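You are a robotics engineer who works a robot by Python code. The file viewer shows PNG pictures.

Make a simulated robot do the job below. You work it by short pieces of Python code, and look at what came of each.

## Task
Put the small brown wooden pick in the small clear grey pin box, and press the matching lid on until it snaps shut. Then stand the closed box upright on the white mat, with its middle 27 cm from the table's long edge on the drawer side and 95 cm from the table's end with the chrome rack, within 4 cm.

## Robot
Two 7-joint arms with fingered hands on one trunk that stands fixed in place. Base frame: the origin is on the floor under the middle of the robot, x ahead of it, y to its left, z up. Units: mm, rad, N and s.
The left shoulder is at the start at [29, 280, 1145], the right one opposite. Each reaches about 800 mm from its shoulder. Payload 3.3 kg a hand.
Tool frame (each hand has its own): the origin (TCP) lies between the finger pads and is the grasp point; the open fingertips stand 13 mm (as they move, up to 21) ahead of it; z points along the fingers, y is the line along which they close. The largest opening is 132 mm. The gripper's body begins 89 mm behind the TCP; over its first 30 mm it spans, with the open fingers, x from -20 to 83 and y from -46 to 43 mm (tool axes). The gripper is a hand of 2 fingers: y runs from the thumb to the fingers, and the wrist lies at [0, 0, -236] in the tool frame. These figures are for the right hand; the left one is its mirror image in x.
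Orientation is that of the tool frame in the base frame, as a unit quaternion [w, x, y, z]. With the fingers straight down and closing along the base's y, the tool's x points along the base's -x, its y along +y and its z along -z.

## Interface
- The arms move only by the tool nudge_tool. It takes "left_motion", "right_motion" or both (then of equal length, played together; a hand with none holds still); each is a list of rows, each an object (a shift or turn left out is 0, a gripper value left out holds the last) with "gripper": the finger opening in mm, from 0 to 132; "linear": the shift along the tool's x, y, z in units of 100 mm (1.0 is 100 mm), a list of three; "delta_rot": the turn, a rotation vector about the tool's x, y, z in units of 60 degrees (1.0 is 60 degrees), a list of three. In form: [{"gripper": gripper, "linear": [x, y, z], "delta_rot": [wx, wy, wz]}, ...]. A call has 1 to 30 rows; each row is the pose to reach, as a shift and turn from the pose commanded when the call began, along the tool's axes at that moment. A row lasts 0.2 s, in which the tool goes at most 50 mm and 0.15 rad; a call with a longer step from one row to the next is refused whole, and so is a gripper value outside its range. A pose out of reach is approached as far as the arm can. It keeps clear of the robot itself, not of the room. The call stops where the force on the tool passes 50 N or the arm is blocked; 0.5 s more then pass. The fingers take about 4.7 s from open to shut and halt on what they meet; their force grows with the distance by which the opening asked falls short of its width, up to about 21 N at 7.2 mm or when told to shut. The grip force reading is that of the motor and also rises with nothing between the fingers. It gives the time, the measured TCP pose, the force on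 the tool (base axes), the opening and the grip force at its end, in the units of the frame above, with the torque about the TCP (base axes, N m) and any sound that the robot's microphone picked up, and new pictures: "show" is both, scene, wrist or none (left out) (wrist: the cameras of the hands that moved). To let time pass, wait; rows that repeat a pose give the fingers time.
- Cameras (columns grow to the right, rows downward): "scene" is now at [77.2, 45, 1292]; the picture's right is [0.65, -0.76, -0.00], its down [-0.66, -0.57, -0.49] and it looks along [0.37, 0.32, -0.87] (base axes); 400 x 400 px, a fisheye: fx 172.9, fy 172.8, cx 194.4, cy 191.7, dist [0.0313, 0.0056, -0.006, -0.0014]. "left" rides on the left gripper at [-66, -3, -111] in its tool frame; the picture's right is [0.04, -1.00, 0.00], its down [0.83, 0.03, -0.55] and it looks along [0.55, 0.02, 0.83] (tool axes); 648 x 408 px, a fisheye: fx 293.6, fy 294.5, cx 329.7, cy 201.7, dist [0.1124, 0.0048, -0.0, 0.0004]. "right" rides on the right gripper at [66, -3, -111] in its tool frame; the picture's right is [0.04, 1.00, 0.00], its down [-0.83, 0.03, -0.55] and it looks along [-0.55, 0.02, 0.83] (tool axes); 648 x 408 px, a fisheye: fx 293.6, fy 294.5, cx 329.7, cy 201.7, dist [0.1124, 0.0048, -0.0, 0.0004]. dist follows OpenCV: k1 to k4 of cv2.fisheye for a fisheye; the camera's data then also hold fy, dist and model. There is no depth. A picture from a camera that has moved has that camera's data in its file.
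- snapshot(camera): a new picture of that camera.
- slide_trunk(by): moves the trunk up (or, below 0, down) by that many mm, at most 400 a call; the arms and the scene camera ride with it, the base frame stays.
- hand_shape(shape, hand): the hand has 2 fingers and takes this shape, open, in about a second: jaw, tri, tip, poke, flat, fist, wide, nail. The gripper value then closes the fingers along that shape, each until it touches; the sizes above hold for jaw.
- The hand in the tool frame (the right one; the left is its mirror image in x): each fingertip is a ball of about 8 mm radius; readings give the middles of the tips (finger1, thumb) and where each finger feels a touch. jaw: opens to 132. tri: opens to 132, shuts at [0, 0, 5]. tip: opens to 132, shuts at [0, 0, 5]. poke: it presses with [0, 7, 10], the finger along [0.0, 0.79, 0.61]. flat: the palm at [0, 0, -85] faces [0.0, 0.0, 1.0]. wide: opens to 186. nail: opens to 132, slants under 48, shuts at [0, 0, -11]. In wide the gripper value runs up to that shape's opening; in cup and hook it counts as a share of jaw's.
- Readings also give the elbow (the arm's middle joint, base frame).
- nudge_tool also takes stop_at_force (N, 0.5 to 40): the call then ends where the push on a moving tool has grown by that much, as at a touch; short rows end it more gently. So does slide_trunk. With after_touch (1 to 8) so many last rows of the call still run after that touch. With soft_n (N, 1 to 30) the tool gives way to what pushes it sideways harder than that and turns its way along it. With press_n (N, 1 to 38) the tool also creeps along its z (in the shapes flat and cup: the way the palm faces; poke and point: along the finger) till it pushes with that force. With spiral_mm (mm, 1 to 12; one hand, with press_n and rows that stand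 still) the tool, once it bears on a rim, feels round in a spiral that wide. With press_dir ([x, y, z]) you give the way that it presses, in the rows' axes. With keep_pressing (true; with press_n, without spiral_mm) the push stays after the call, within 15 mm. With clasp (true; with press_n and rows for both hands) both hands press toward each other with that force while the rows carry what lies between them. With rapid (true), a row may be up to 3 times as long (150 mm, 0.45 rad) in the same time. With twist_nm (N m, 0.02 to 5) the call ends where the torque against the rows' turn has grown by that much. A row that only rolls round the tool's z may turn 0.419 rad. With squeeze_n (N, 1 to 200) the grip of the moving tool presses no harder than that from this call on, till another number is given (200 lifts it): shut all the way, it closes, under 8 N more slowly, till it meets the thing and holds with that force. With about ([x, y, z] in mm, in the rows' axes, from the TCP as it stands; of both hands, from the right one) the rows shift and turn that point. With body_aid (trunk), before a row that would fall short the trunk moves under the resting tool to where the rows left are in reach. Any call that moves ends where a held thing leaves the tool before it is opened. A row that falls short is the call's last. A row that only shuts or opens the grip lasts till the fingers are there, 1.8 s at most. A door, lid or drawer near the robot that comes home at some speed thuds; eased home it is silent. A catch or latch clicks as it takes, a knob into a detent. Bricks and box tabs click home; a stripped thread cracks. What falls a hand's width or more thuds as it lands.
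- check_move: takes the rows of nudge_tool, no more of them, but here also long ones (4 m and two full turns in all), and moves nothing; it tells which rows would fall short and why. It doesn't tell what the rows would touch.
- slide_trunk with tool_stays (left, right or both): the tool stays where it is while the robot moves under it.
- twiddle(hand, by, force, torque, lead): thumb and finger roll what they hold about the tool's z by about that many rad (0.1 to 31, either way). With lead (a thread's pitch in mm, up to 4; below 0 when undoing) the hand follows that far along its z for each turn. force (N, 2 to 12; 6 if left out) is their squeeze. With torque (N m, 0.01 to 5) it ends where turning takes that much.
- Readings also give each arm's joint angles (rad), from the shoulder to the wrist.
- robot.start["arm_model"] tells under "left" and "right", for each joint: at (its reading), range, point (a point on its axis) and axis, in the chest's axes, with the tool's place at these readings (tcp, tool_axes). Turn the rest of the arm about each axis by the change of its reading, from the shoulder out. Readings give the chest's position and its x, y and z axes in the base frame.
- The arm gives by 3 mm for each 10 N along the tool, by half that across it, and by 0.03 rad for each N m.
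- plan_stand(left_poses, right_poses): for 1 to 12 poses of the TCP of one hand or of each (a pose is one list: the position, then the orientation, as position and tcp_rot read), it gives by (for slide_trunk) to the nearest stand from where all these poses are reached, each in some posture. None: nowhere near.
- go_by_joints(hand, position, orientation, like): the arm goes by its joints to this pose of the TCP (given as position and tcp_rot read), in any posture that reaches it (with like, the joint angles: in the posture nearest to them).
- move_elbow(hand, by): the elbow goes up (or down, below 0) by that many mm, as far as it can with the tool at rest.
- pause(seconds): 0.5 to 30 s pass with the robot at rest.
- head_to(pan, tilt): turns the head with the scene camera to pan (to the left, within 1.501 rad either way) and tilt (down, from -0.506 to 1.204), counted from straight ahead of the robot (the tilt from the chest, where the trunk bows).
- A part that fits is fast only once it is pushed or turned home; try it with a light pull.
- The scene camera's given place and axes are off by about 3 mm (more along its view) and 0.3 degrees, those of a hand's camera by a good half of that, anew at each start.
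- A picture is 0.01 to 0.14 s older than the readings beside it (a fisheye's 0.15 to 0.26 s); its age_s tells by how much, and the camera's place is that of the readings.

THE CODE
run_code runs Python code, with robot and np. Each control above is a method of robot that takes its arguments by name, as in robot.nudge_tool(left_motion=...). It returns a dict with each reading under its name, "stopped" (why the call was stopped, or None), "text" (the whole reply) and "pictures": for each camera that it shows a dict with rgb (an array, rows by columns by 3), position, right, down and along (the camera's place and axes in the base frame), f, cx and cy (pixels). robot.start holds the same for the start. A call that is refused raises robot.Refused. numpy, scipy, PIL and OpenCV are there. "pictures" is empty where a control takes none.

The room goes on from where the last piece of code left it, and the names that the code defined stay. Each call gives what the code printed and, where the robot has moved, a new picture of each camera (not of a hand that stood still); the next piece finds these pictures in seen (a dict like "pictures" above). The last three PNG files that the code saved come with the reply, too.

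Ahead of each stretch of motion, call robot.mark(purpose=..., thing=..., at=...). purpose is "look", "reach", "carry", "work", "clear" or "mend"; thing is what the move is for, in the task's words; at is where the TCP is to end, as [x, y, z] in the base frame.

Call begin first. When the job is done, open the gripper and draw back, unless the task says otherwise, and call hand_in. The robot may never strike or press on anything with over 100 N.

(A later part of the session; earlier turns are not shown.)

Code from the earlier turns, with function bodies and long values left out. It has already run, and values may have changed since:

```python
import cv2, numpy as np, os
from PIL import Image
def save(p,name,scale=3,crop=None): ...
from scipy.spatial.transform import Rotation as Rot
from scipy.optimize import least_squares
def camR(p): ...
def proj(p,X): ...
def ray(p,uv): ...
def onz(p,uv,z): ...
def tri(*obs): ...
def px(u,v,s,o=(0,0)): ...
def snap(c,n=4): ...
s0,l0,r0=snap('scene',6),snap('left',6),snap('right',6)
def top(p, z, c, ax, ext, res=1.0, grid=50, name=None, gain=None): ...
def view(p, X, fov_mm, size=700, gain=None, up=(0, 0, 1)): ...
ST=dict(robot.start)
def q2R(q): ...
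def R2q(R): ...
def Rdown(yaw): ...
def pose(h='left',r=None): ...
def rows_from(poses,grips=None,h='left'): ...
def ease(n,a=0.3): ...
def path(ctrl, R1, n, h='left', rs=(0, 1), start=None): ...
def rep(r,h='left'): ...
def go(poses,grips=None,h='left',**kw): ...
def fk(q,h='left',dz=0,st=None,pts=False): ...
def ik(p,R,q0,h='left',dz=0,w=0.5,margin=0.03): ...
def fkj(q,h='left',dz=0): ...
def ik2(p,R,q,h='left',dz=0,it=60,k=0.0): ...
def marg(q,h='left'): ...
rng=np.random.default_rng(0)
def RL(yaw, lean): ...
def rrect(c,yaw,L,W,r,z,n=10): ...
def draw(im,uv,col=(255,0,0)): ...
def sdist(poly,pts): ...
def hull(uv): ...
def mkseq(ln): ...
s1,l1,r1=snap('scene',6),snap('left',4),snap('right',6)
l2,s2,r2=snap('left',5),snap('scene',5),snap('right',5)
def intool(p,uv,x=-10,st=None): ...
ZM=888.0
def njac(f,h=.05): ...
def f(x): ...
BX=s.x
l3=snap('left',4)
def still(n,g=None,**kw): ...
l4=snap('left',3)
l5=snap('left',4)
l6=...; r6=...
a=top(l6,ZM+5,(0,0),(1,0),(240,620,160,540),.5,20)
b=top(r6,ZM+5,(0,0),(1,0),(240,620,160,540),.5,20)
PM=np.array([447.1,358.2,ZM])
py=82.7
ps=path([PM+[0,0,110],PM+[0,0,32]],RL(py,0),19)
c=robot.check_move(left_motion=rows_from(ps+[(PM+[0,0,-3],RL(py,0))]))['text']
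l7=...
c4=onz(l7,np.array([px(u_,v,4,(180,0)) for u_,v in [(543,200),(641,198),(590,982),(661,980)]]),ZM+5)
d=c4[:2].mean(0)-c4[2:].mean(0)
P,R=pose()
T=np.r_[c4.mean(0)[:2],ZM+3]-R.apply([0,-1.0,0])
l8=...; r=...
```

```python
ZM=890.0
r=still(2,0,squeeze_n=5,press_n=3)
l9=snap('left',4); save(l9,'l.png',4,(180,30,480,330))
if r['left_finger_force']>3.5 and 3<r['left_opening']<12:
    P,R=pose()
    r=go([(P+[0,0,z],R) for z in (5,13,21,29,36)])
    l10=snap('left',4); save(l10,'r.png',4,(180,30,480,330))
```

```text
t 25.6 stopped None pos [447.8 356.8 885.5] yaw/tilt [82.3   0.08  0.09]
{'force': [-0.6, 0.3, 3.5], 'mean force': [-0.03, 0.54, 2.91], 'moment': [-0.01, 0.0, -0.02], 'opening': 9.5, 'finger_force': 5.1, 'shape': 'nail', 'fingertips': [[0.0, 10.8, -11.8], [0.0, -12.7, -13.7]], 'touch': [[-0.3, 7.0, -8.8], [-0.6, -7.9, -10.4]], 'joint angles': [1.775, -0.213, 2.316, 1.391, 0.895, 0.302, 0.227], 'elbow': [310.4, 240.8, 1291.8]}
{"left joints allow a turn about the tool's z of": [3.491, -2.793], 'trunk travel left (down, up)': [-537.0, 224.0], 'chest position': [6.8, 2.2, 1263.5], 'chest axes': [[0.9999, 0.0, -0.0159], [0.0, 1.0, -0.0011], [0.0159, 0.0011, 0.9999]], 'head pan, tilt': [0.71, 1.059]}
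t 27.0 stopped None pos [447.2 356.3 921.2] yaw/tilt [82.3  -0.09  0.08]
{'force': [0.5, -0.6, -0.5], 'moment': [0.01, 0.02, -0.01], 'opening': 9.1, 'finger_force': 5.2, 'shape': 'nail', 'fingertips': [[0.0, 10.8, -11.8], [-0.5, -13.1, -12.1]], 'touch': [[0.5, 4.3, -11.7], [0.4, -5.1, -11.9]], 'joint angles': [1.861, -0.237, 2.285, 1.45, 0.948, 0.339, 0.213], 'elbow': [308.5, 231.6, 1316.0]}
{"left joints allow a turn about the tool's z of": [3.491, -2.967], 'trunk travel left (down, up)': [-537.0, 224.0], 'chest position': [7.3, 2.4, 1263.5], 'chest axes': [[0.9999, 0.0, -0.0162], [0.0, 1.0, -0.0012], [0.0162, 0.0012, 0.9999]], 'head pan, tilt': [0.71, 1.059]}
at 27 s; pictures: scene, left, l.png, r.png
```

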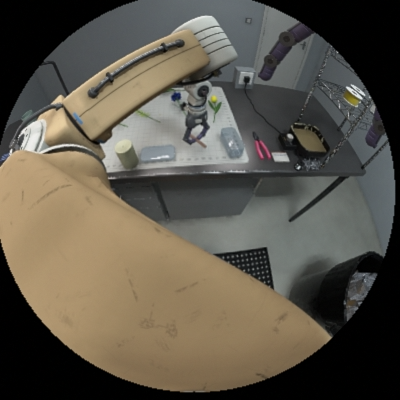

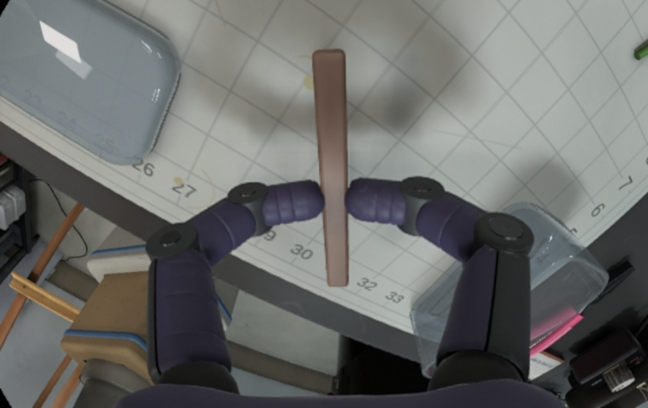

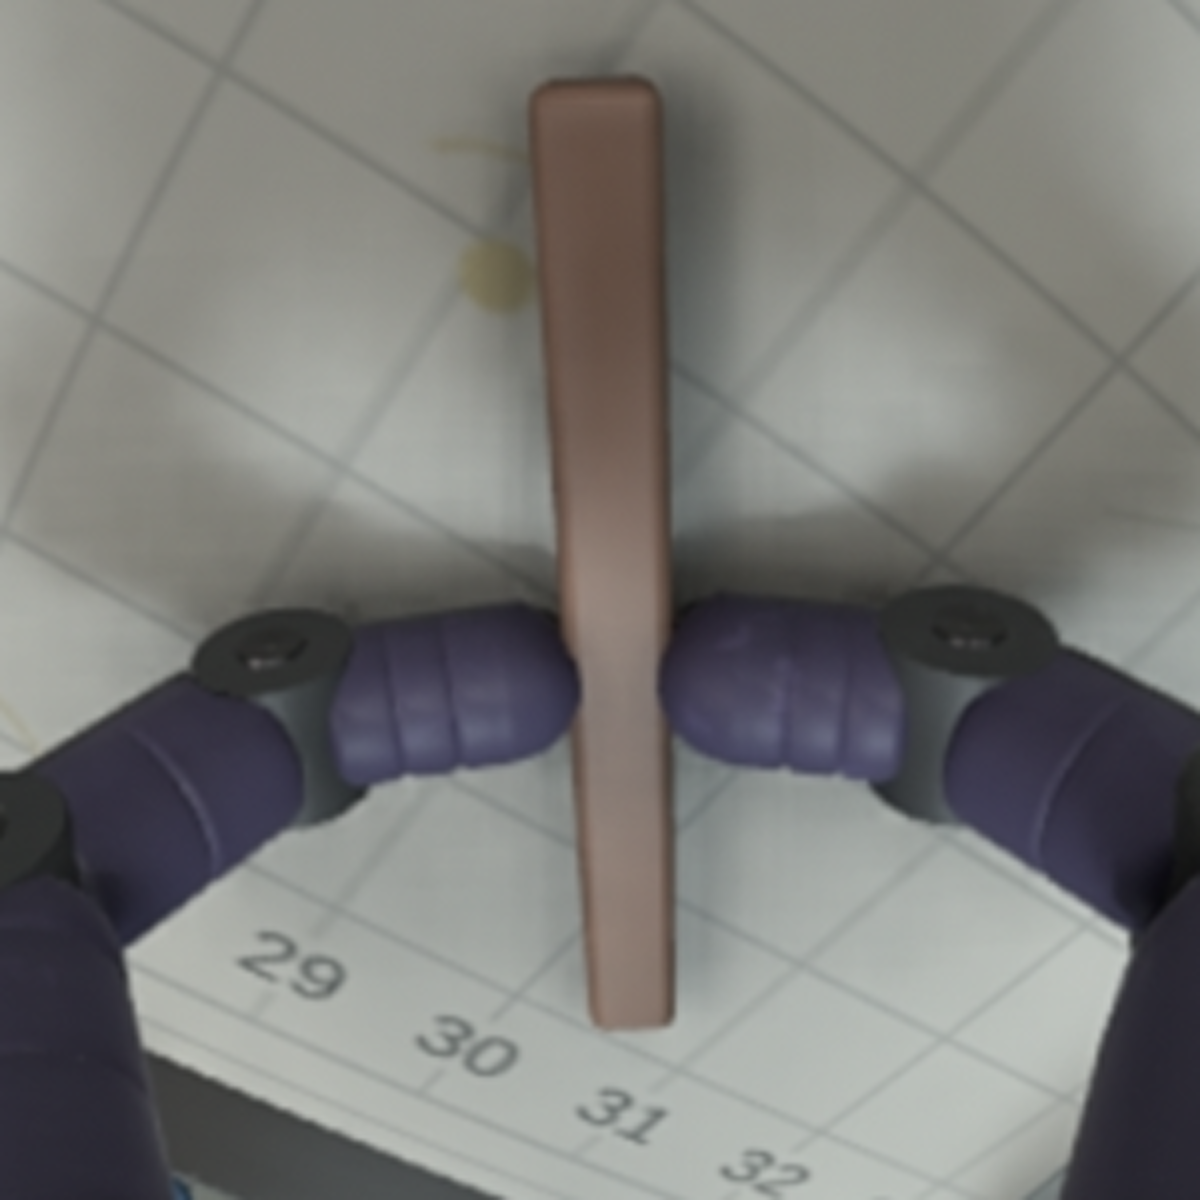

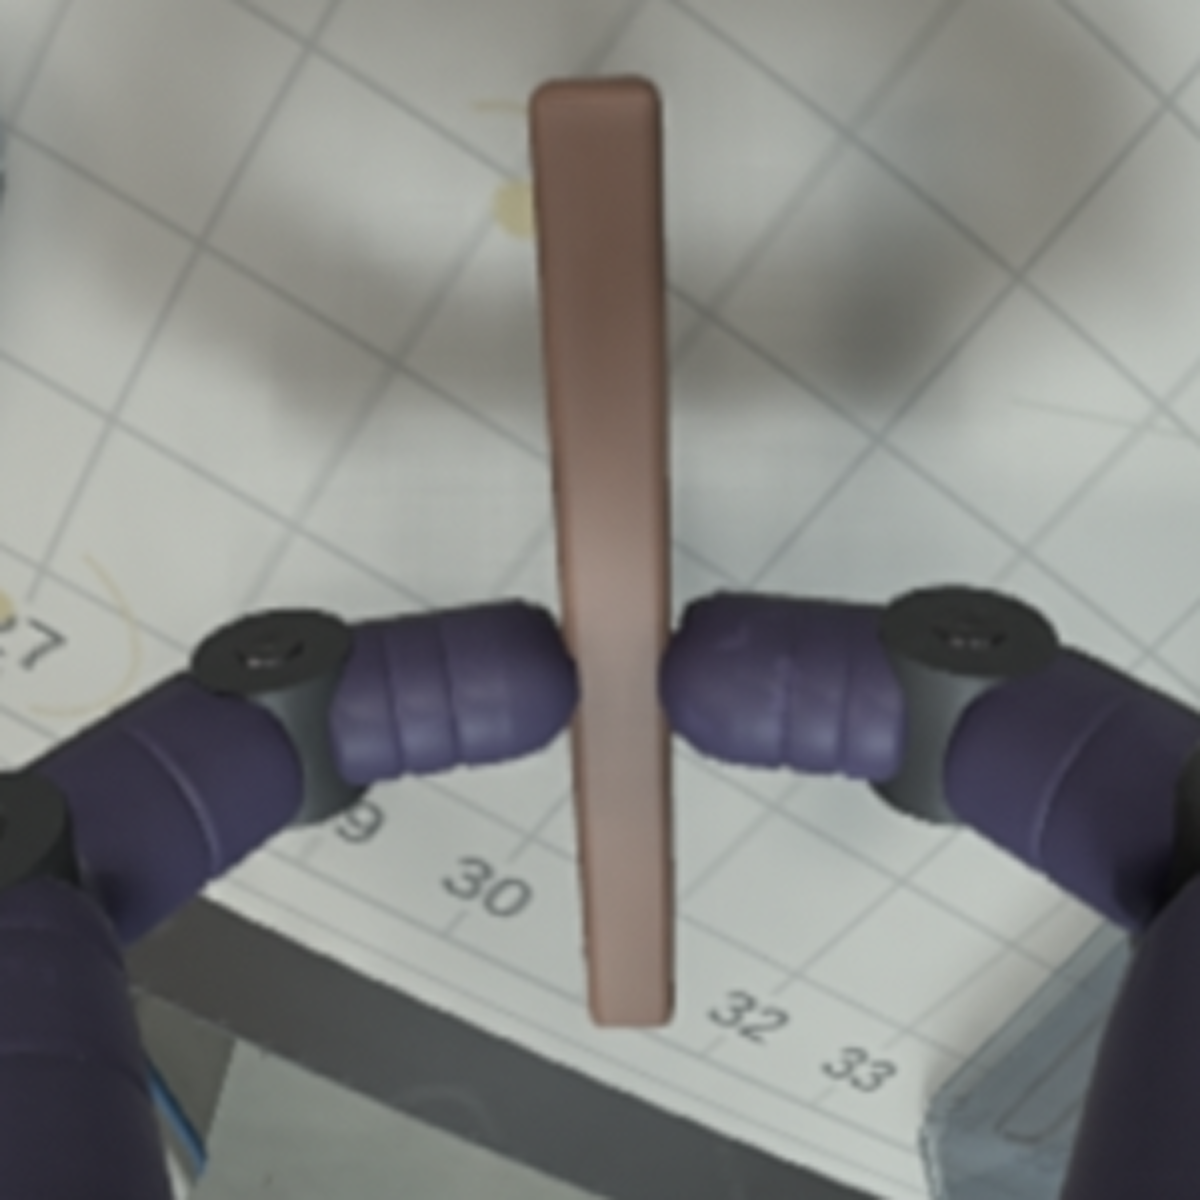

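```python
def crop(p,c,s,gain=None):
    x0,y0,x1,y1=c; im=cv2.resize(p['rgb'][y0:y1,x0:x1],None,fx=s,fy=s,interpolation=cv2.INTER_CUBIC)
    if gain: im=np.clip((im.astype(float)-gain[0])*255/(gain[1]-gain[0]),0,255).astype(np.uint8)
    return im,(lambda X:(proj(p,X)-[x0,y0]+.5)*s-.5)
T=rrect(BX[:2],BX[2],BX[3],BX[4],16,942); B=rrect(BX[:2],BX[2],BX[6],BX[7],12,891)
im,vp=crop(l6,(360,30,520,220),6,(40,200)); draw(im,vp(T)); draw(im,vp(B),(0,160,0)); Image.fromarray(im).save('l.png')
im,vp=crop(l7,(400,190,620,390),6,(20,180)); draw(im,vp(T)); draw(im,vp(B),(0,160,0)); Image.fromarray(im).save('r.png')
im,vp=crop(l8,(410,220,648,400),6,(20,180)); draw(im,vp(T)); draw(im,vp(B),(0,160,0)); Image.fromarray(im).save('s.png')
```

```text
at 27 s; pictures: l.png, r.png, s.png
```

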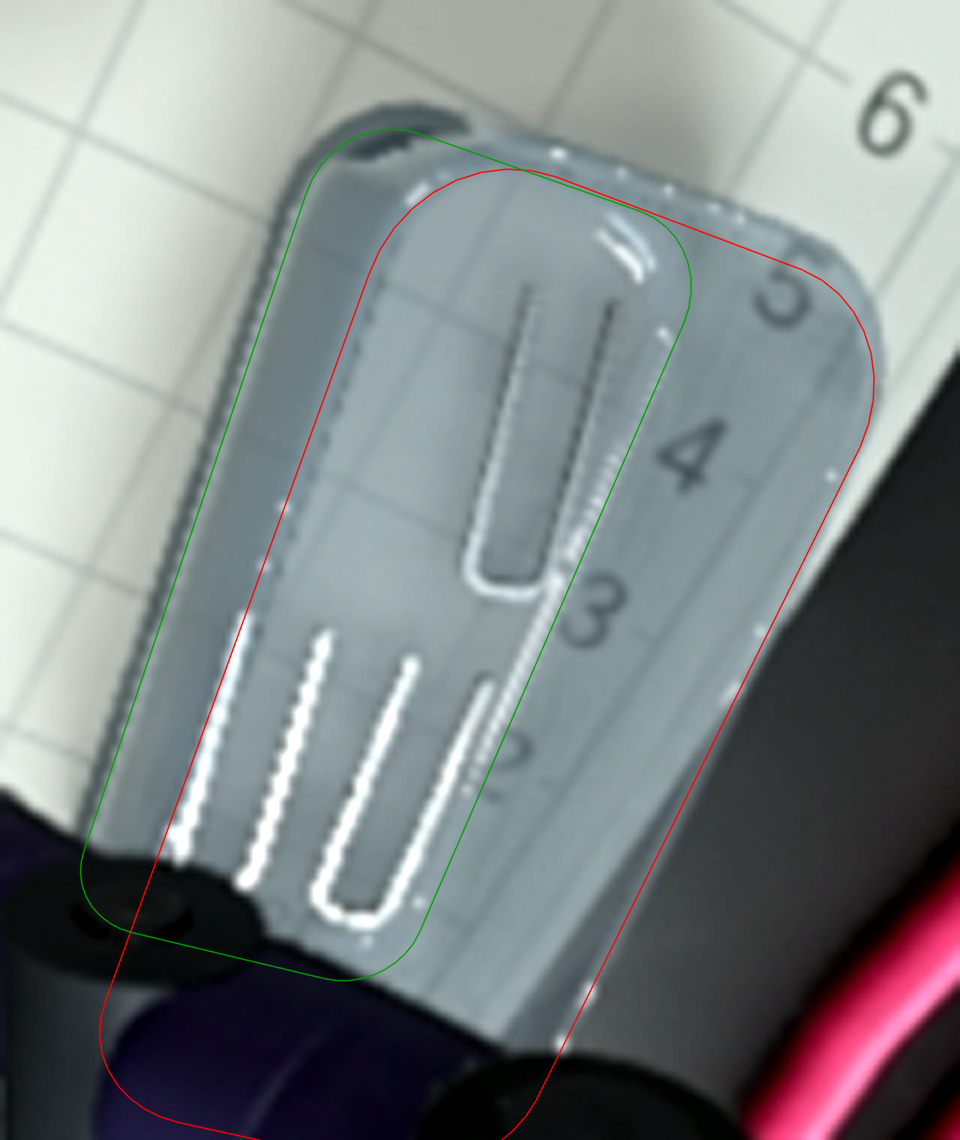

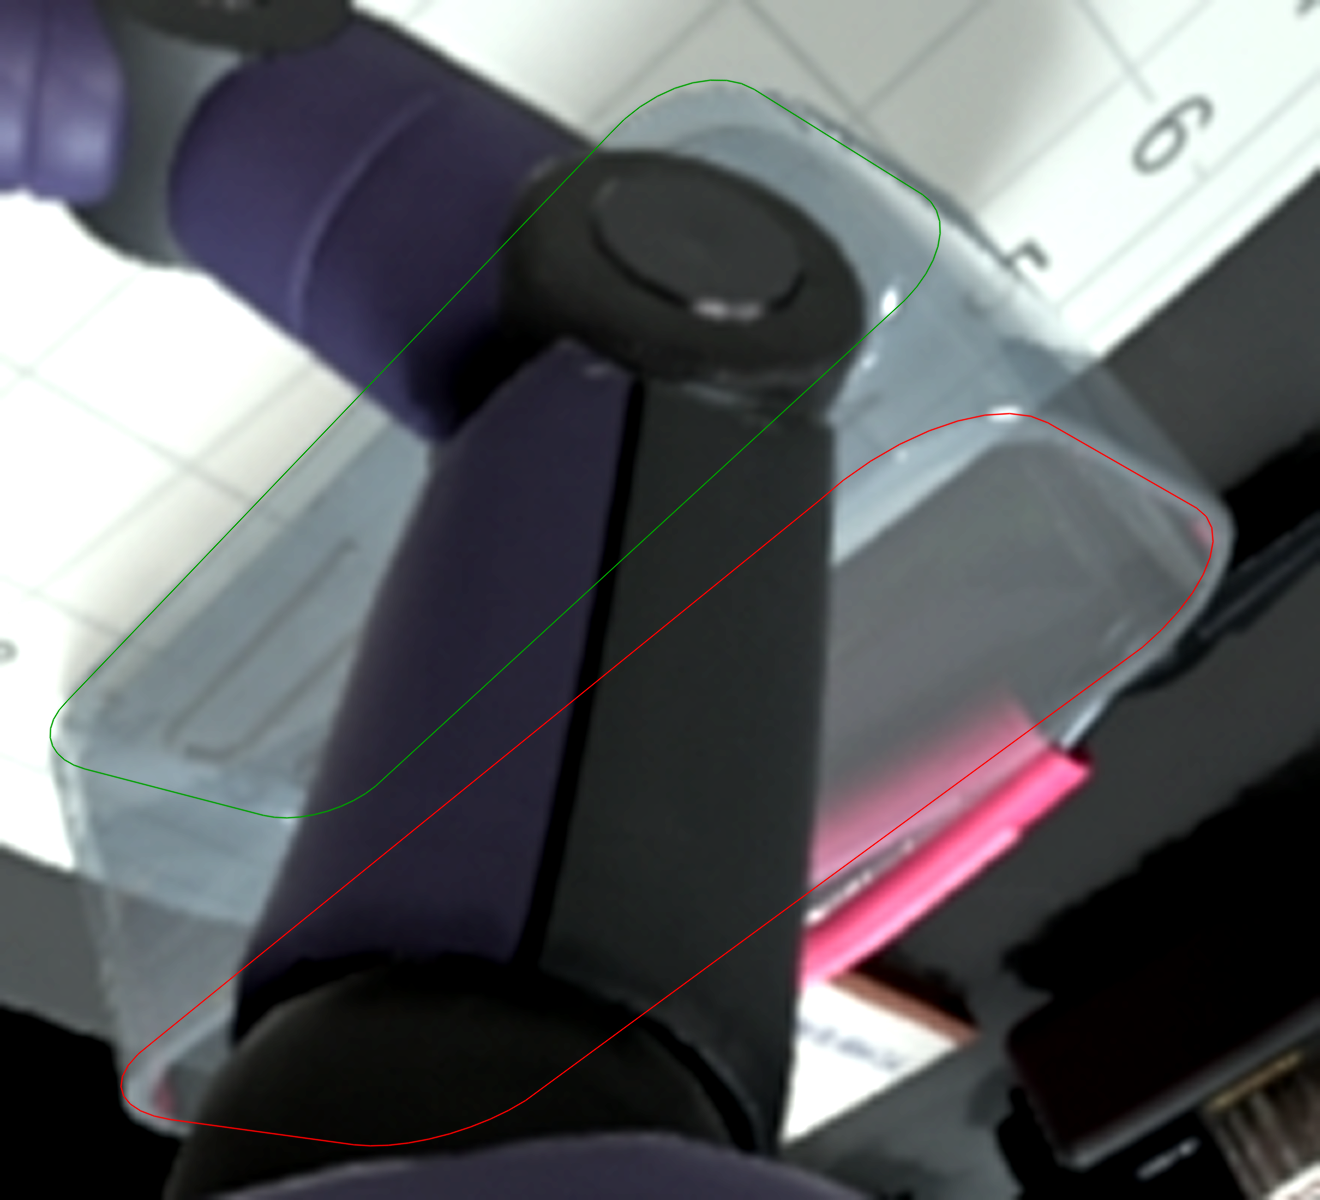

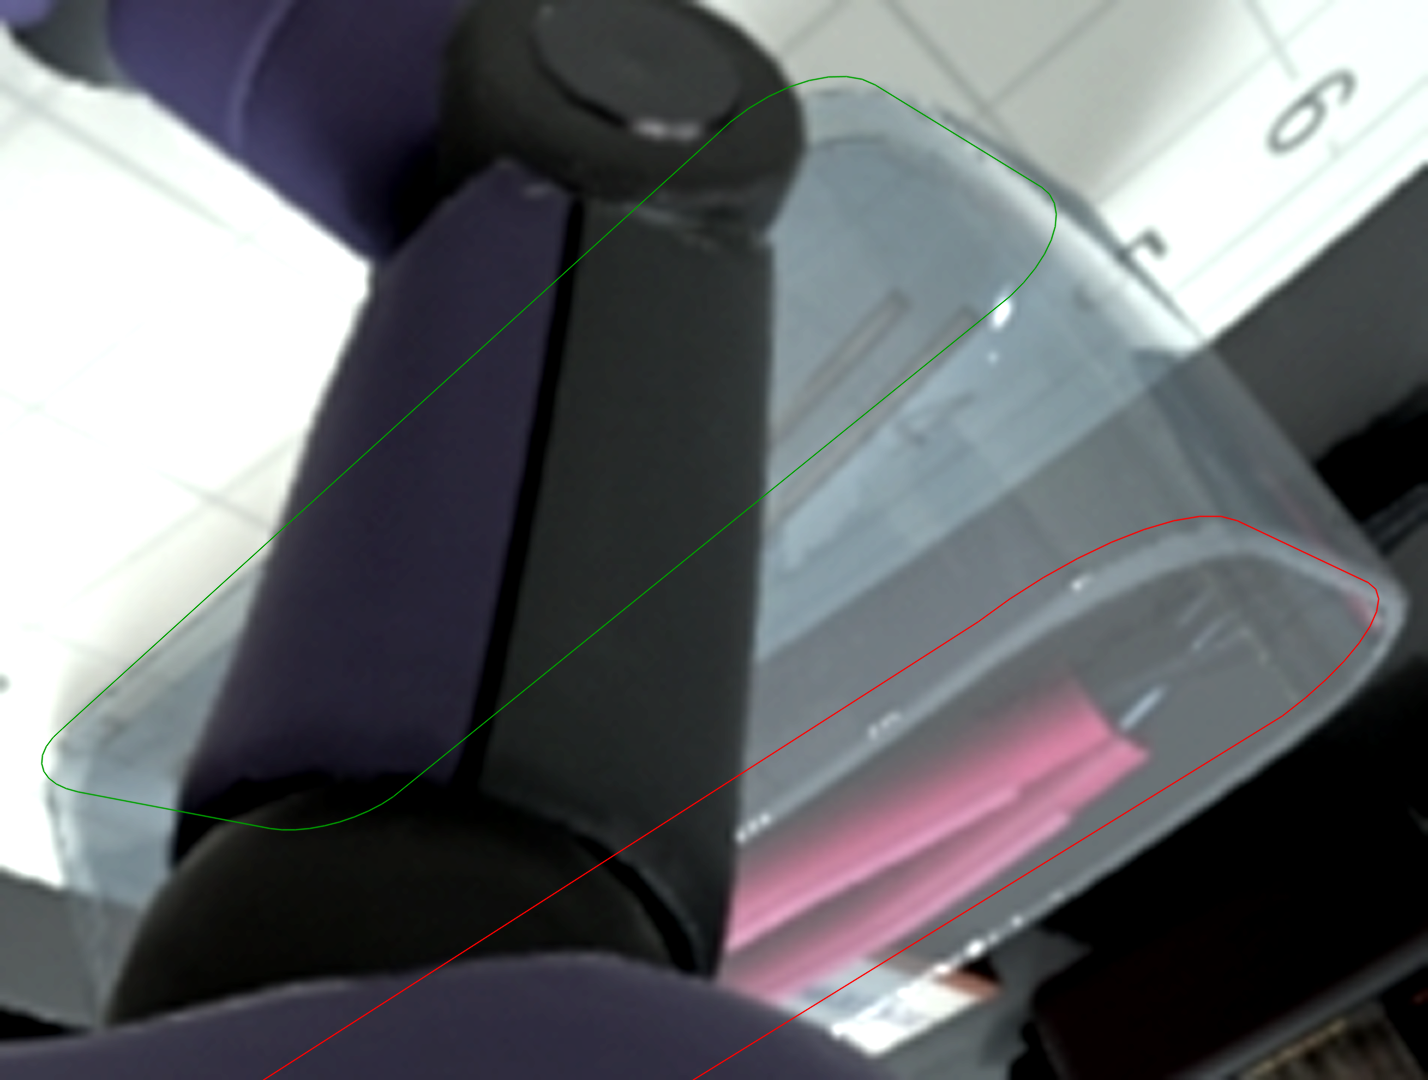

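```python
BC=np.array([543,249,0.])
robot.mark(purpose='carry',thing='small brown wooden pick',at=[543,249,938])
P,R=pose()
ps=path([P+[0,0,55],BC+[-20,22,985],BC+[0,0,957]],RL(54.2,2),14)
c=robot.check_move(left_motion=rows_from(ps+[(BC+[0,0,930],RL(54.2,2))]))['text']; print(c)
if c.startswith('every'):
    r=go(ps)
    l11=snap('left',6); r11=snap('right',4); s11=snap('scene',3)
    T=rrect(BC,54.2,130,63.5,16,945)
    im,vp=crop(l11,(190,0,480,320),4,(30,200)); Image.fromarray(im).save('r.png'); draw(im,vp(T)); Image.fromarray(im).save('l.png')
    Image.fromarray(np.hstack([view(s11,BC+[0,0,950],240,600)[0],view(r11,BC+[0,0,950],240,600)[0]])).save('s.png')
```

```text
every row is in reach
left fingertips at the last pose, as now bent (base frame): [[534.0, 255.0, 941.0], [554.0, 241.0, 941.0]]
t 30.9 stopped None pos [542.6 249.1 957.5] yaw/tilt [54.68 -1.16  1.5 ]
{'force': [-0.4, 0.0, 0.2], 'moment': [0.02, -0.02, -0.02], 'opening': 9.0, 'finger_force': 5.4, 'shape': 'nail', 'fingertips': [[0.0, 10.8, -11.8], [-0.5, -13.1, -12.1]], 'touch': [[0.2, 4.8, -12.1], [-0.2, -5.6, -12.3]], 'joint angles': [1.728, -0.162, 2.407, 0.595, 1.127, 0.754, 0.394], 'elbow': [312.5, 253.5, 1274.9]}
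{"left joints allow a turn about the tool's z of": [3.491, -2.793], 'trunk travel left (down, up)': [-537.0, 224.0], 'chest position': [7.3, 1.2, 1263.5], 'chest axes': [[0.9999, 0.0, -0.0167], [0.0, 1.0, -0.001], [0.0167, 0.001, 0.9999]], 'head pan, tilt': [0.71, 1.059]}
at 31 s; pictures: scene, left, r.png, l.png, s.png
```

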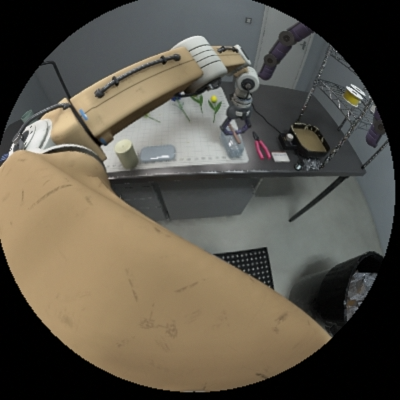

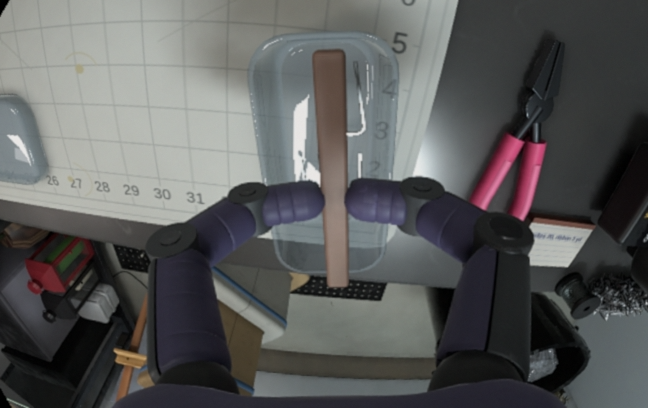

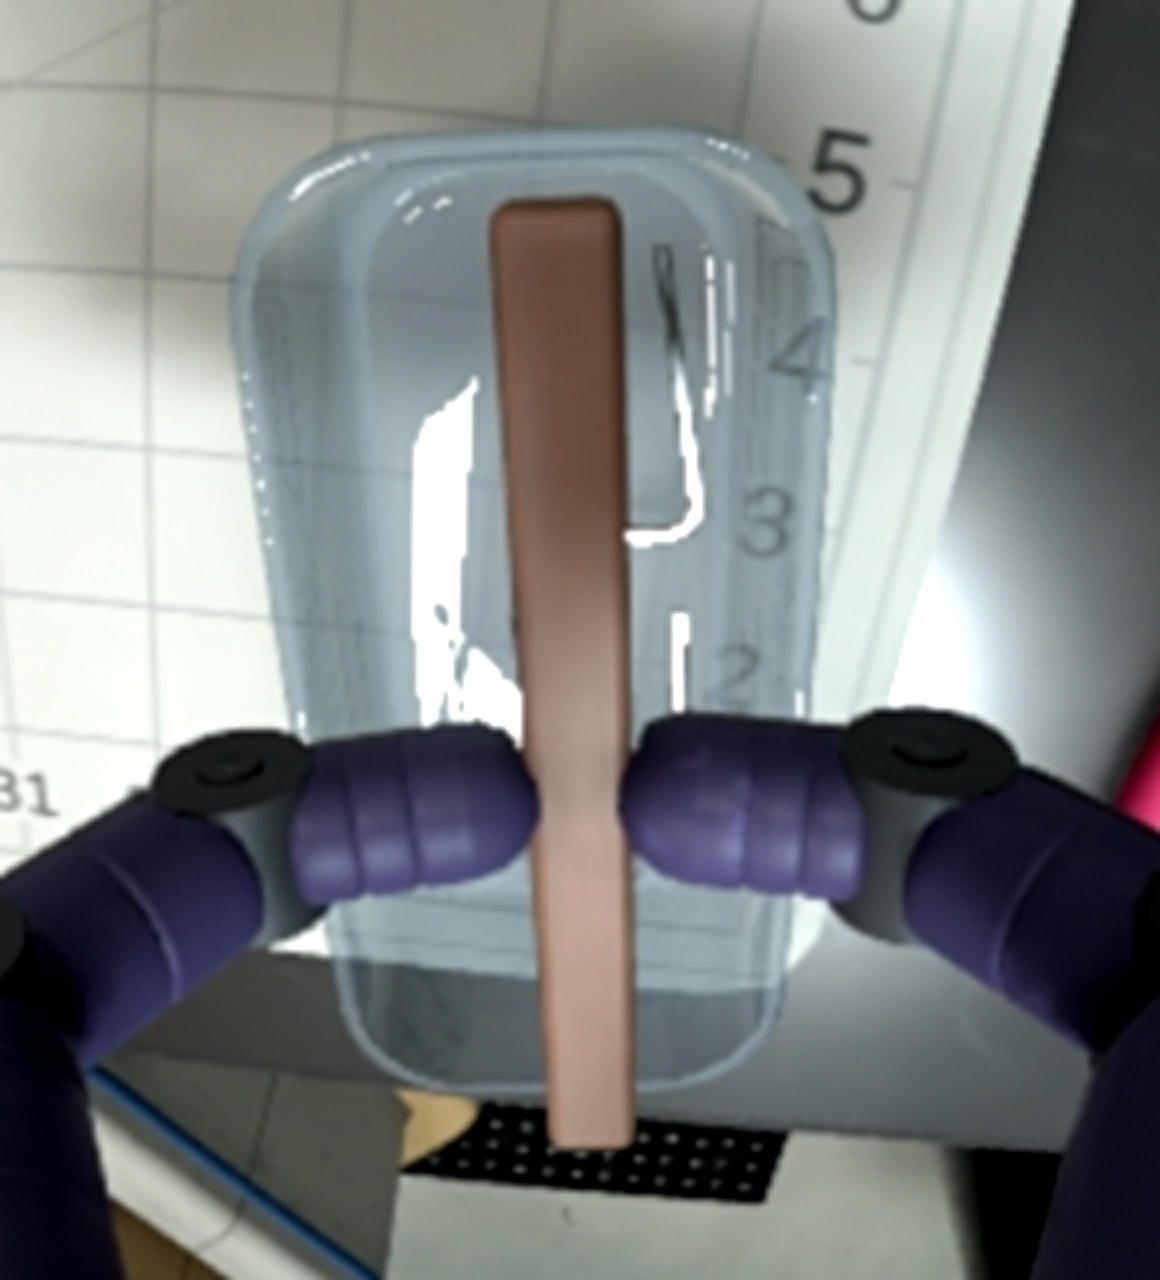

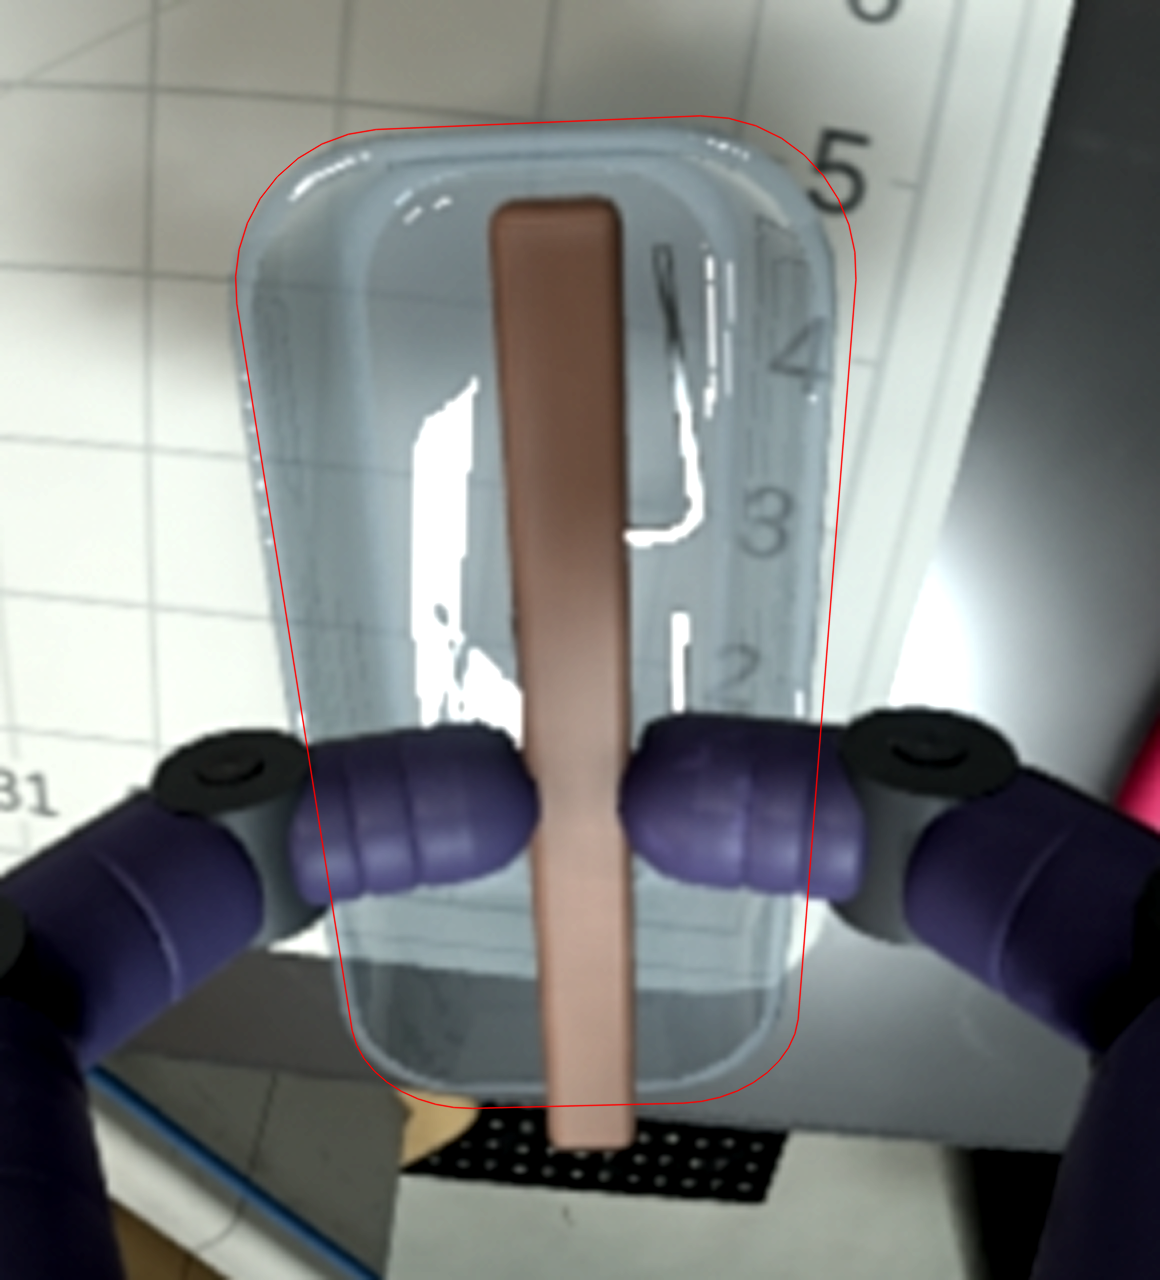

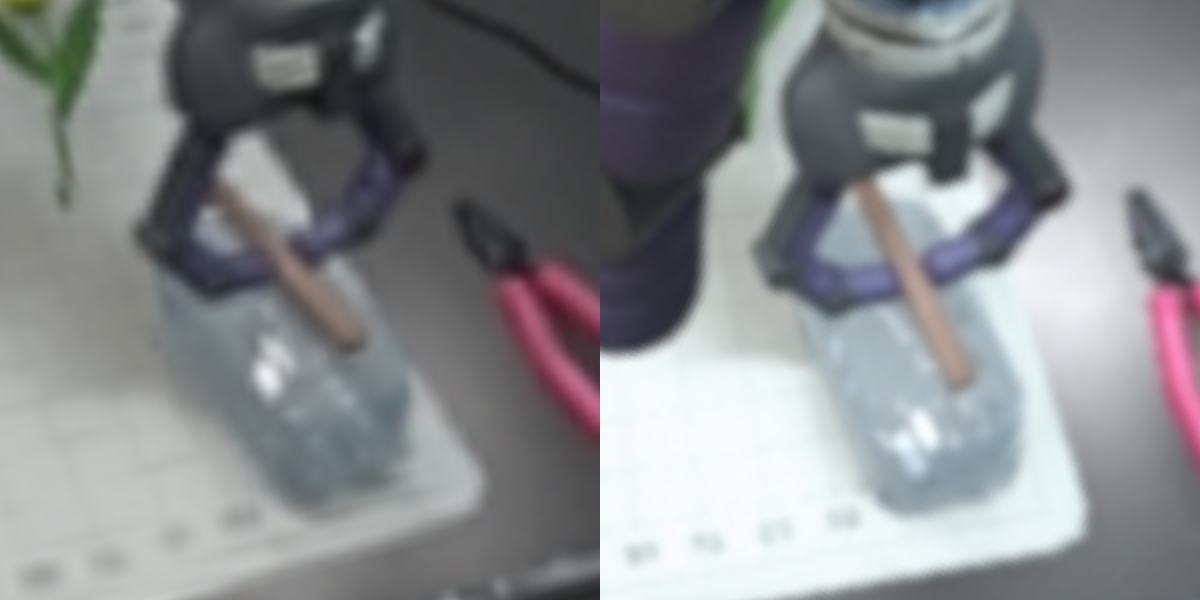

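```python
rim11=np.array([px(u_,v,4,(190,0)) for u_,v in [(420,131),(540,127),(660,124),(760,148),(815,205),(837,300),(832,450),(823,600),(814,700),(785,1000),(750,1062),(660,1091),(480,1094),(385,1075),(340,1010),(327,915),(290,715),(268,570),(243,410),(230,300),(255,212),(320,155)]])
for z in (942,945):
    Q=onz(l11,rim11,z)[:,:2]
    f=lambda x:sdist(rrect(x[:2],x[2],x[3],x[4],x[5],0)[:,:2],Q)
    s=least_squares(f,[542,250,54,128,63,18],jac=njac(f)); print(z,s.x,np.abs(s.fun).max())
P,R=pose()
for zt in (-10,-11):
    E=[]
    for uv in [(556,208),(593,1150)]:
        o=R.inv().apply(l11['position']-P); d=R.inv().apply(ray(l11,px(*uv,4,(190,0)))); E.append(o+d*(zt-o[2])/d[2])
    print(E,P+R.apply(np.mean(E,0)))
print(intool(l11,px(230,772,4,(190,0)),-11),intool(l11,px(928,752,4,(190,0)),-12))
```

```text
942 [541.5  249.32  53.98 129.66  64.03  16.99] 0.4864487351036534
945 [542.46 250.48  53.98 126.6   62.52  16.59] 0.4749850169211334
[array([-58.24,  -2.6 , -10.  ]), array([ 51.3 ,  -2.23, -10.  ])] [546.37 250.27 967.61]
[array([-58.33,  -2.61, -11.  ]), array([ 50.11,  -2.24, -11.  ])] [546.73 250.76 968.63]
[-11.    30.53 -16.41] [-12.   -34.52 -19.05]
at 31 s; pictures: none, as the robot has not moved
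```

```python
T=np.array([P[0]-4.0,P[1]-0.7,939.0])
robot.mark(purpose='carry',thing='small brown wooden pick',at=T.tolist())
r=go(path([T],R,5))
l12=snap('left',5); Image.fromarray(crop(l12,(190,0,480,340),3,(30,200))[0]).save('r.png')
if r['stopped'] is None and abs(r['left_force'][2])<4:
    robot.mark(purpose='clear',thing='small brown wooden pick',at=T.tolist())
    r=still(1,18)
    l13=snap('left',5); Image.fromarray(crop(l13,(190,0,480,340),3,(30,200))[0]).save('l.png')
```

```text
t 32.2 stopped None pos [538.5 250.1 937.7] yaw/tilt [54.37 -0.8   1.7 ]
{'force': [-0.2, -0.1, 0.1], 'moment': [-0.01, 0.01, 0.0], 'opening': 7.6, 'finger_force': 5.5, 'shape': 'nail', 'fingertips': [[-0.5, 8.9, -10.8], [-0.2, -12.7, -11.2]], 'touch': [[0.4, 4.2, -10.0], [0.0, -6.8, -10.4]], 'joint angles': [1.693, -0.182, 2.363, 0.614, 1.117, 0.698, 0.386], 'elbow': [312.4, 246.9, 1267.4]}
{"left joints allow a turn about the tool's z of": [3.491, -2.793], 'trunk travel left (down, up)': [-537.0, 224.0], 'chest position': [7.4, 1.4, 1263.5], 'chest axes': [[0.9999, 0.0, -0.0167], [0.0, 1.0, -0.0011], [0.0167, 0.0011, 0.9999]], 'head pan, tilt': [0.71, 1.059]}
t 33.2 stopped None pos [539.  248.9 938.3] yaw/tilt [54.37 -0.8   1.7 ]
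{'force': [0.8, 0.5, 0.6], 'mean force': [0.01, -0.04, 0.09], 'moment': [0.0, 0.01, 0.03], 'opening': 16.5, 'finger_force': 0.2, 'shape': 'nail', 'fingertips': [[0.1, 16.0, -10.7], [0.1, -18.2, -12.0]], 'touch': [None, [-0.2, -30.2, -6.1]], 'joint angles': [1.693, -0.182, 2.363, 0.614, 1.117, 0.698, 0.386], 'elbow': [312.4, 246.9, 1267.4]}
{"left joints allow a turn about the tool's z of": [3.491, -2.793], 'trunk travel left (down, up)': [-537.0, 224.0], 'chest position': [7.2, 1.3, 1263.5], 'chest axes': [[0.9999, 0.0, -0.0166], [0.0, 1.0, -0.001], [0.0166, 0.001, 0.9999]], 'head pan, tilt': [0.71, 1.059]}
at 33 s; pictures: scene, left, r.png, l.png
```

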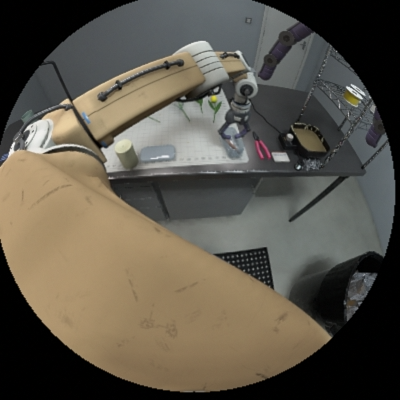

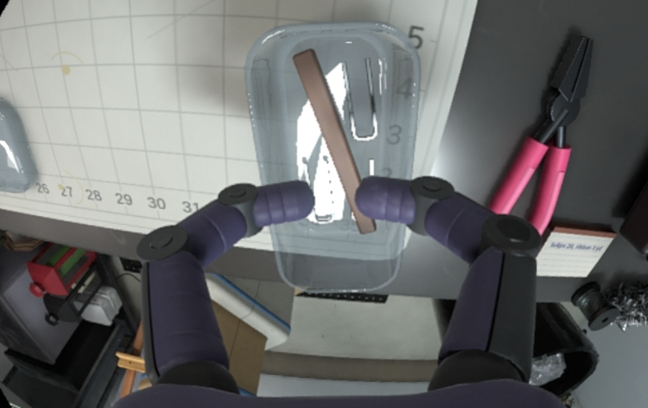

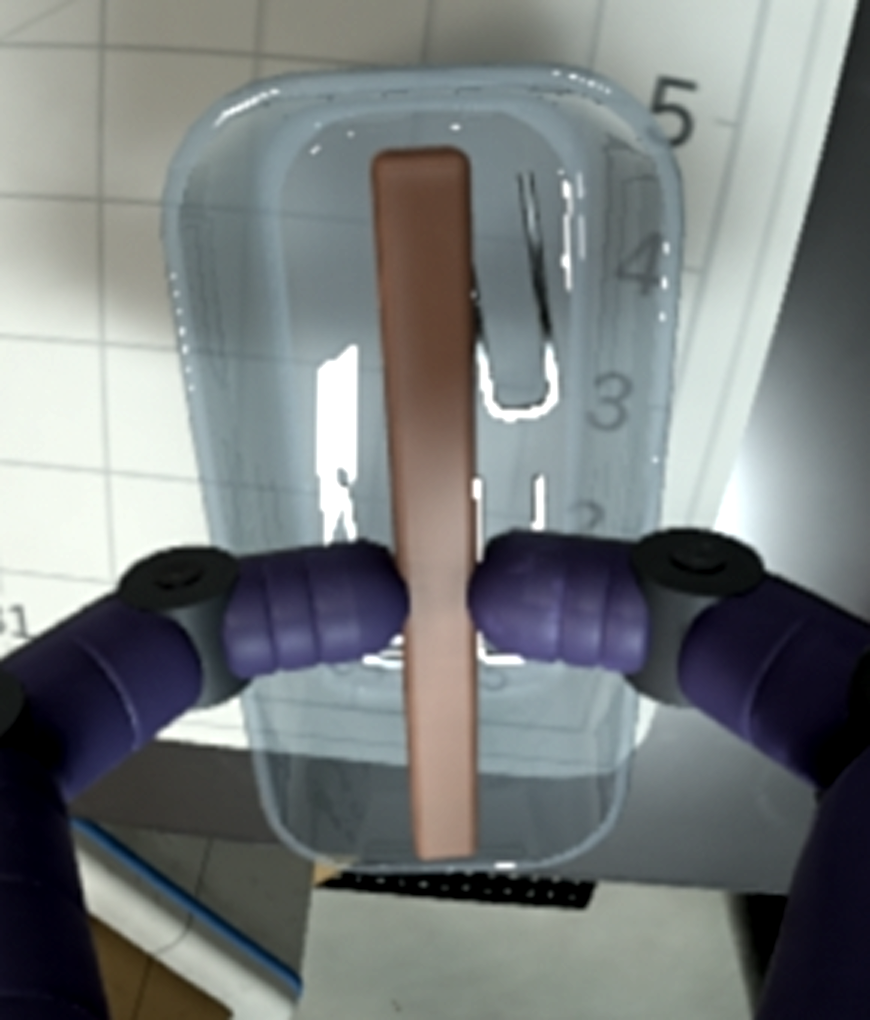

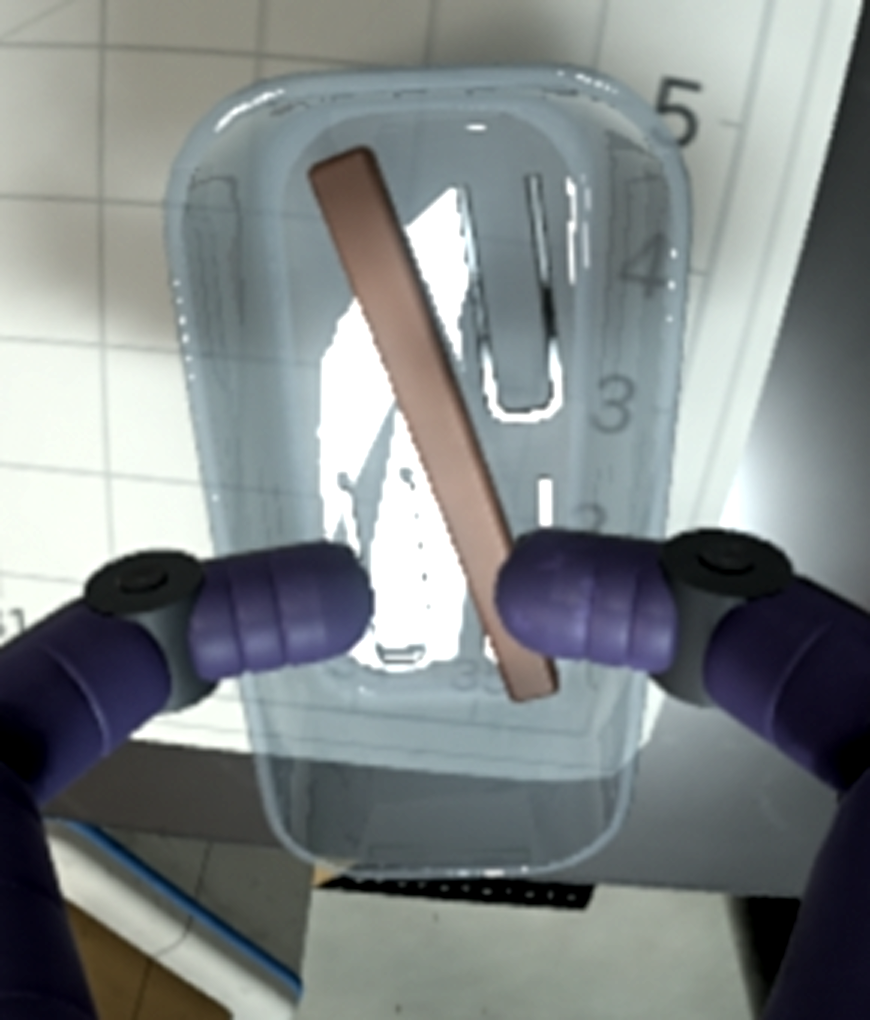

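```python
from scipy.ndimage import map_coordinates, gaussian_filter
def adj(p,x):
    q=dict(p); Rr=Rot.from_rotvec(np.array(x[3:6])*1e-3)
    q['position']=p['position']+x[:3]
    for k in('right','down','along'): q[k]=Rr.apply(p[k])
    return q
def matmask(p):
    rgb=p['rgb']; g=rgb.astype(float).mean(2); med=cv2.medianBlur(rgb,9).astype(float); mg=med.mean(2)
    gr=np.hypot(*np.gradient(gaussian_filter(mg,1)))
    ok=(mg>95)&(np.abs(med[...,0]-med[...,2])<9)&(np.abs(med[...,0]-med[...,1])<12)&(gr<1.8)&(mg<245)
    ok=cv2.erode(ok.astype(np.uint8),np.ones((5,5)))>0
    return (mg-gaussian_filter(g,.6))/np.maximum(mg,1),ok
def gridest(p):
    rd,ok=matmask(p); vv,uu=np.nonzero(ok&(rd>.025)); X=onz(p,np.c_[uu,vv],ZM)[:,:2]; w=rd[vv,uu]
    k=(np.linalg.norm(X-p['position'][:2],axis=1)<200)&((X-[300,350])@[.718,.696]>55); X=X[k]-[420,400];w=w[k]
    best=None
    for a in np.arange(-47.5,-44.5,.1):
        e=np.array([np.cos(np.radians(a)),np.sin(np.radians(a))]); f_=np.array([-e[1],e[0]])
        for sp in np.arange(26.5,28.5,.05):
            A_=(w*np.exp(2j*np.pi*(X@e)/sp)).sum();B_=(w*np.exp(2j*np.pi*(X@f_)/sp)).sum()
            sc=(abs(A_)+abs(B_))/w.sum()
            if best is None or sc>best[0]: best=(sc,a,sp,np.angle(A_)/2/np.pi*sp,np.angle(B_)/2/np.pi*sp)
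    return np.array(best)
for n,p in dict(l0=l0,l1=l1,l2=l2,l3=l3,l5=l5,l6=l6,l7=l7,l8=l8,l10=l10,l11=l11,l13=l13).items(): print(n,gridest(p))
```

```text
l0 [  0.79 -44.7   27.1   -9.37 -10.36]
l1 [  0.79 -44.6   27.2   -6.75  -9.96]
l2 [  0.87 -45.    27.25 -12.88 -11.86]
l3 [  0.97 -44.9   26.95   9.59 -11.68]
l5 [  0.93 -45.1   27.3  -12.03  -9.54]
l6 [  0.79 -46.    27.7  -11.35  -7.2 ]
l7 [  0.74 -45.7   27.3   -9.95  -9.23]
l8 [  0.72 -45.4   27.2   -8.32  -9.7 ]
l10 [  0.75 -45.6   27.8   -9.76  -9.19]
l11 [  0.74 -46.4   28.05 -12.07  -6.81]
l13 [  0.71 -45.    28.2  -10.49  -9.79]
at 33 s; pictures: none, as the robot has not moved
```

```python
def ridgepts(p,nmax=700):
    rd,ok=matmask(p); g=gaussian_filter(rd,.8)
    gy,gx=np.gradient(g); gyy,gxy=np.gradient(gy); gxx=np.gradient(gx)[1]
    tr=(gxx+gyy)/2; df=np.hypot((gxx-gyy)/2,gxy); l1_=tr-df; l2_=tr+df
    ang=.5*np.arctan2(2*gxy,gxx-gyy)+np.pi/2; nx,ny=np.cos(ang),np.sin(ang)
    t=-(gx*nx+gy*ny)/np.minimum(l1_,-1e-9)
    k=ok&(rd>.02)&(np.abs(t)<.6)&(np.abs(l2_)<.3*np.abs(l1_))
    vv,uu=np.nonzero(k); uv=np.c_[uu+t[k]*nx[k]*.8,vv+t[k]*ny[k]*.8]; tg=np.c_[-ny[k],nx[k]]
    X=onz(p,uv,ZM)[:,:2]; D=onz(p,uv+tg*.5,ZM)[:,:2]-X; D/=np.linalg.norm(D,axis=1)[:,None]
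    N=onz(p,uv+np.c_[nx[k],ny[k]]*.5,ZM)[:,:2]-X; sc=np.abs(N[:,0]*D[:,1]-N[:,1]*D[:,0])*2
    ca=np.abs(D@[.707,-.707]); rel=X-[300,350]
    good=((ca>.985)|(ca<.17))&(rel@[.718,.696]>50)&(rel@[.696,-.718]<235)&(np.linalg.norm(X-p['position'][:2],axis=1)<330)&(ray(p,uv)[:,2]<-.3)
    idx=np.nonzero(good)[0]; idx=rng.permutation(idx)[:nmax]
    return dict(uv=uv[idx],fam=(ca[idx]>.5).astype(int),sc=sc[idx],d=ray(p,uv[idx]))
def corr(p,ext,dx):
    Rc=camR(p); tcp=p['position']+Rc@np.array([0,-6,128.])
    w=np.array(dx[3:6]); 
    return np.r_[Rc@ext[:3]+dx[:3]+np.cross(w*1e-3,p['position']-tcp),Rc@ext[3:6]+w]
def gres(p,D,c,G):
    o=p['position']+c[:3]; d=Rot.from_rotvec(c[3:]*1e-3).apply(D['d']); X=(o+d*((G[5]-o[2])/d[:,2])[:,None])[:,:2]-[420,400]
    a=np.radians(G[0]); A_=(X@[np.cos(a),np.sin(a)]-G[3])/G[1]; B_=(X@[-np.sin(a),np.cos(a)]-G[4])/G[2]
    v=np.where(D['fam']==0,A_,B_); e=(v-np.round(v))*27.3/D['sc']
    return e
IM=dict(l0=l0,l1=l1,l2=l2,l3=l3,l4=l4,l5=l5,l6=l6,l7=l7,l8=l8,l9=l9,l10=l10,l11=l11,l12=l12,l13=l13)
DD={n:ridgepts(p,400) for n,p in IM.items()}; print({n:len(d['uv']) for n,d in DD.items()})
def rob(e,c): return np.sign(e)*c*np.sqrt(np.log1p((e/c)**2))
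def F(x,c):
    G=x[:6]; ext=x[6:12]; out=[[(G[5]-890)/.7],ext/[1.7,1.7,2.5,3,3,3]]
    for i,(n,p) in enumerate(IM.items()):
        dx=x[12+6*i:18+6*i]; out+= [dx/[.8,.8,.8,6,6,6],rob(gres(p,DD[n],corr(p,ext,dx),G),c)/.6]
    return np.concatenate(out)
x=np.r_[-45.3,27.4,27.4,-10,-9.5,890,np.zeros(6+6*len(IM))]
for c in (3,.5):
    x=least_squares(F,x,args=(c,),max_nfev=25,x_scale='jac').x
GR=x[:6];EXT=x[6:12];print(GR,EXT)
AJ={}
for i,(n,p) in enumerate(IM.items()):
    dx=x[12+6*i:18+6*i]; c=corr(p,EXT,dx); AJ[n]=adj(p,c); print(n,dx,np.median(np.abs(gres(p,DD[n],c,GR))).round(2))
```

```text
{'l0': 400, 'l1': 400, 'l2': 400, 'l3': 400, 'l4': 400, 'l5': 400, 'l6': 400, 'l7': 400, 'l8': 400, 'l9': 400, 'l10': 400, 'l11': 400, 'l12': 400, 'l13': 400}
[-44.99  27.51  26.77 -10.04 -10.34 890.3 ] [ 0.01  0.42  0.5  -2.61 -0.58 -2.08]
l0 [ 0.48 -0.38  0.36  0.05 -0.48  0.8 ] 0.11
l1 [-0.91  0.54 -0.85  2.34  2.79  0.18] 0.1
l2 [ 0.17  1.13  0.77 -3.28  0.02 -0.04] 0.14
l3 [ 1.03 -0.83  2.96 -7.94 -8.19 -1.31] 0.13
l4 [ 0.76  0.07  0.48 -0.09  1.56  0.28] 0.13
l5 [-0.5  -0.38 -0.55 -1.31  3.63  2.27] 0.12
l6 [ 0.36 -0.36 -1.87 -1.85  2.27 -2.1 ] 0.08
l7 [-0.35  0.35 -0.29  2.01 -1.07  1.04] 0.17
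l8 [-0.32  0.42 -0.61  0.68 -0.47 -0.17] 0.16
l9 [-0.7   0.27 -0.08  1.05 -0.01  0.99] 0.19
l10 [-0.85 -0.49 -3.26  0.25 -1.13 -0.19] 0.18
l11 [ 0.37 -0.46  0.18 -3.04 -2.55  5.87] 0.12
l12 [ 0.3  -0.24  1.97  1.79  0.13  0.05] 0.15
l13 [ 0.15  0.36  0.39  1.68 -0.39 -0.37] 0.16
at 33 s; pictures: none, as the robot has not moved
```

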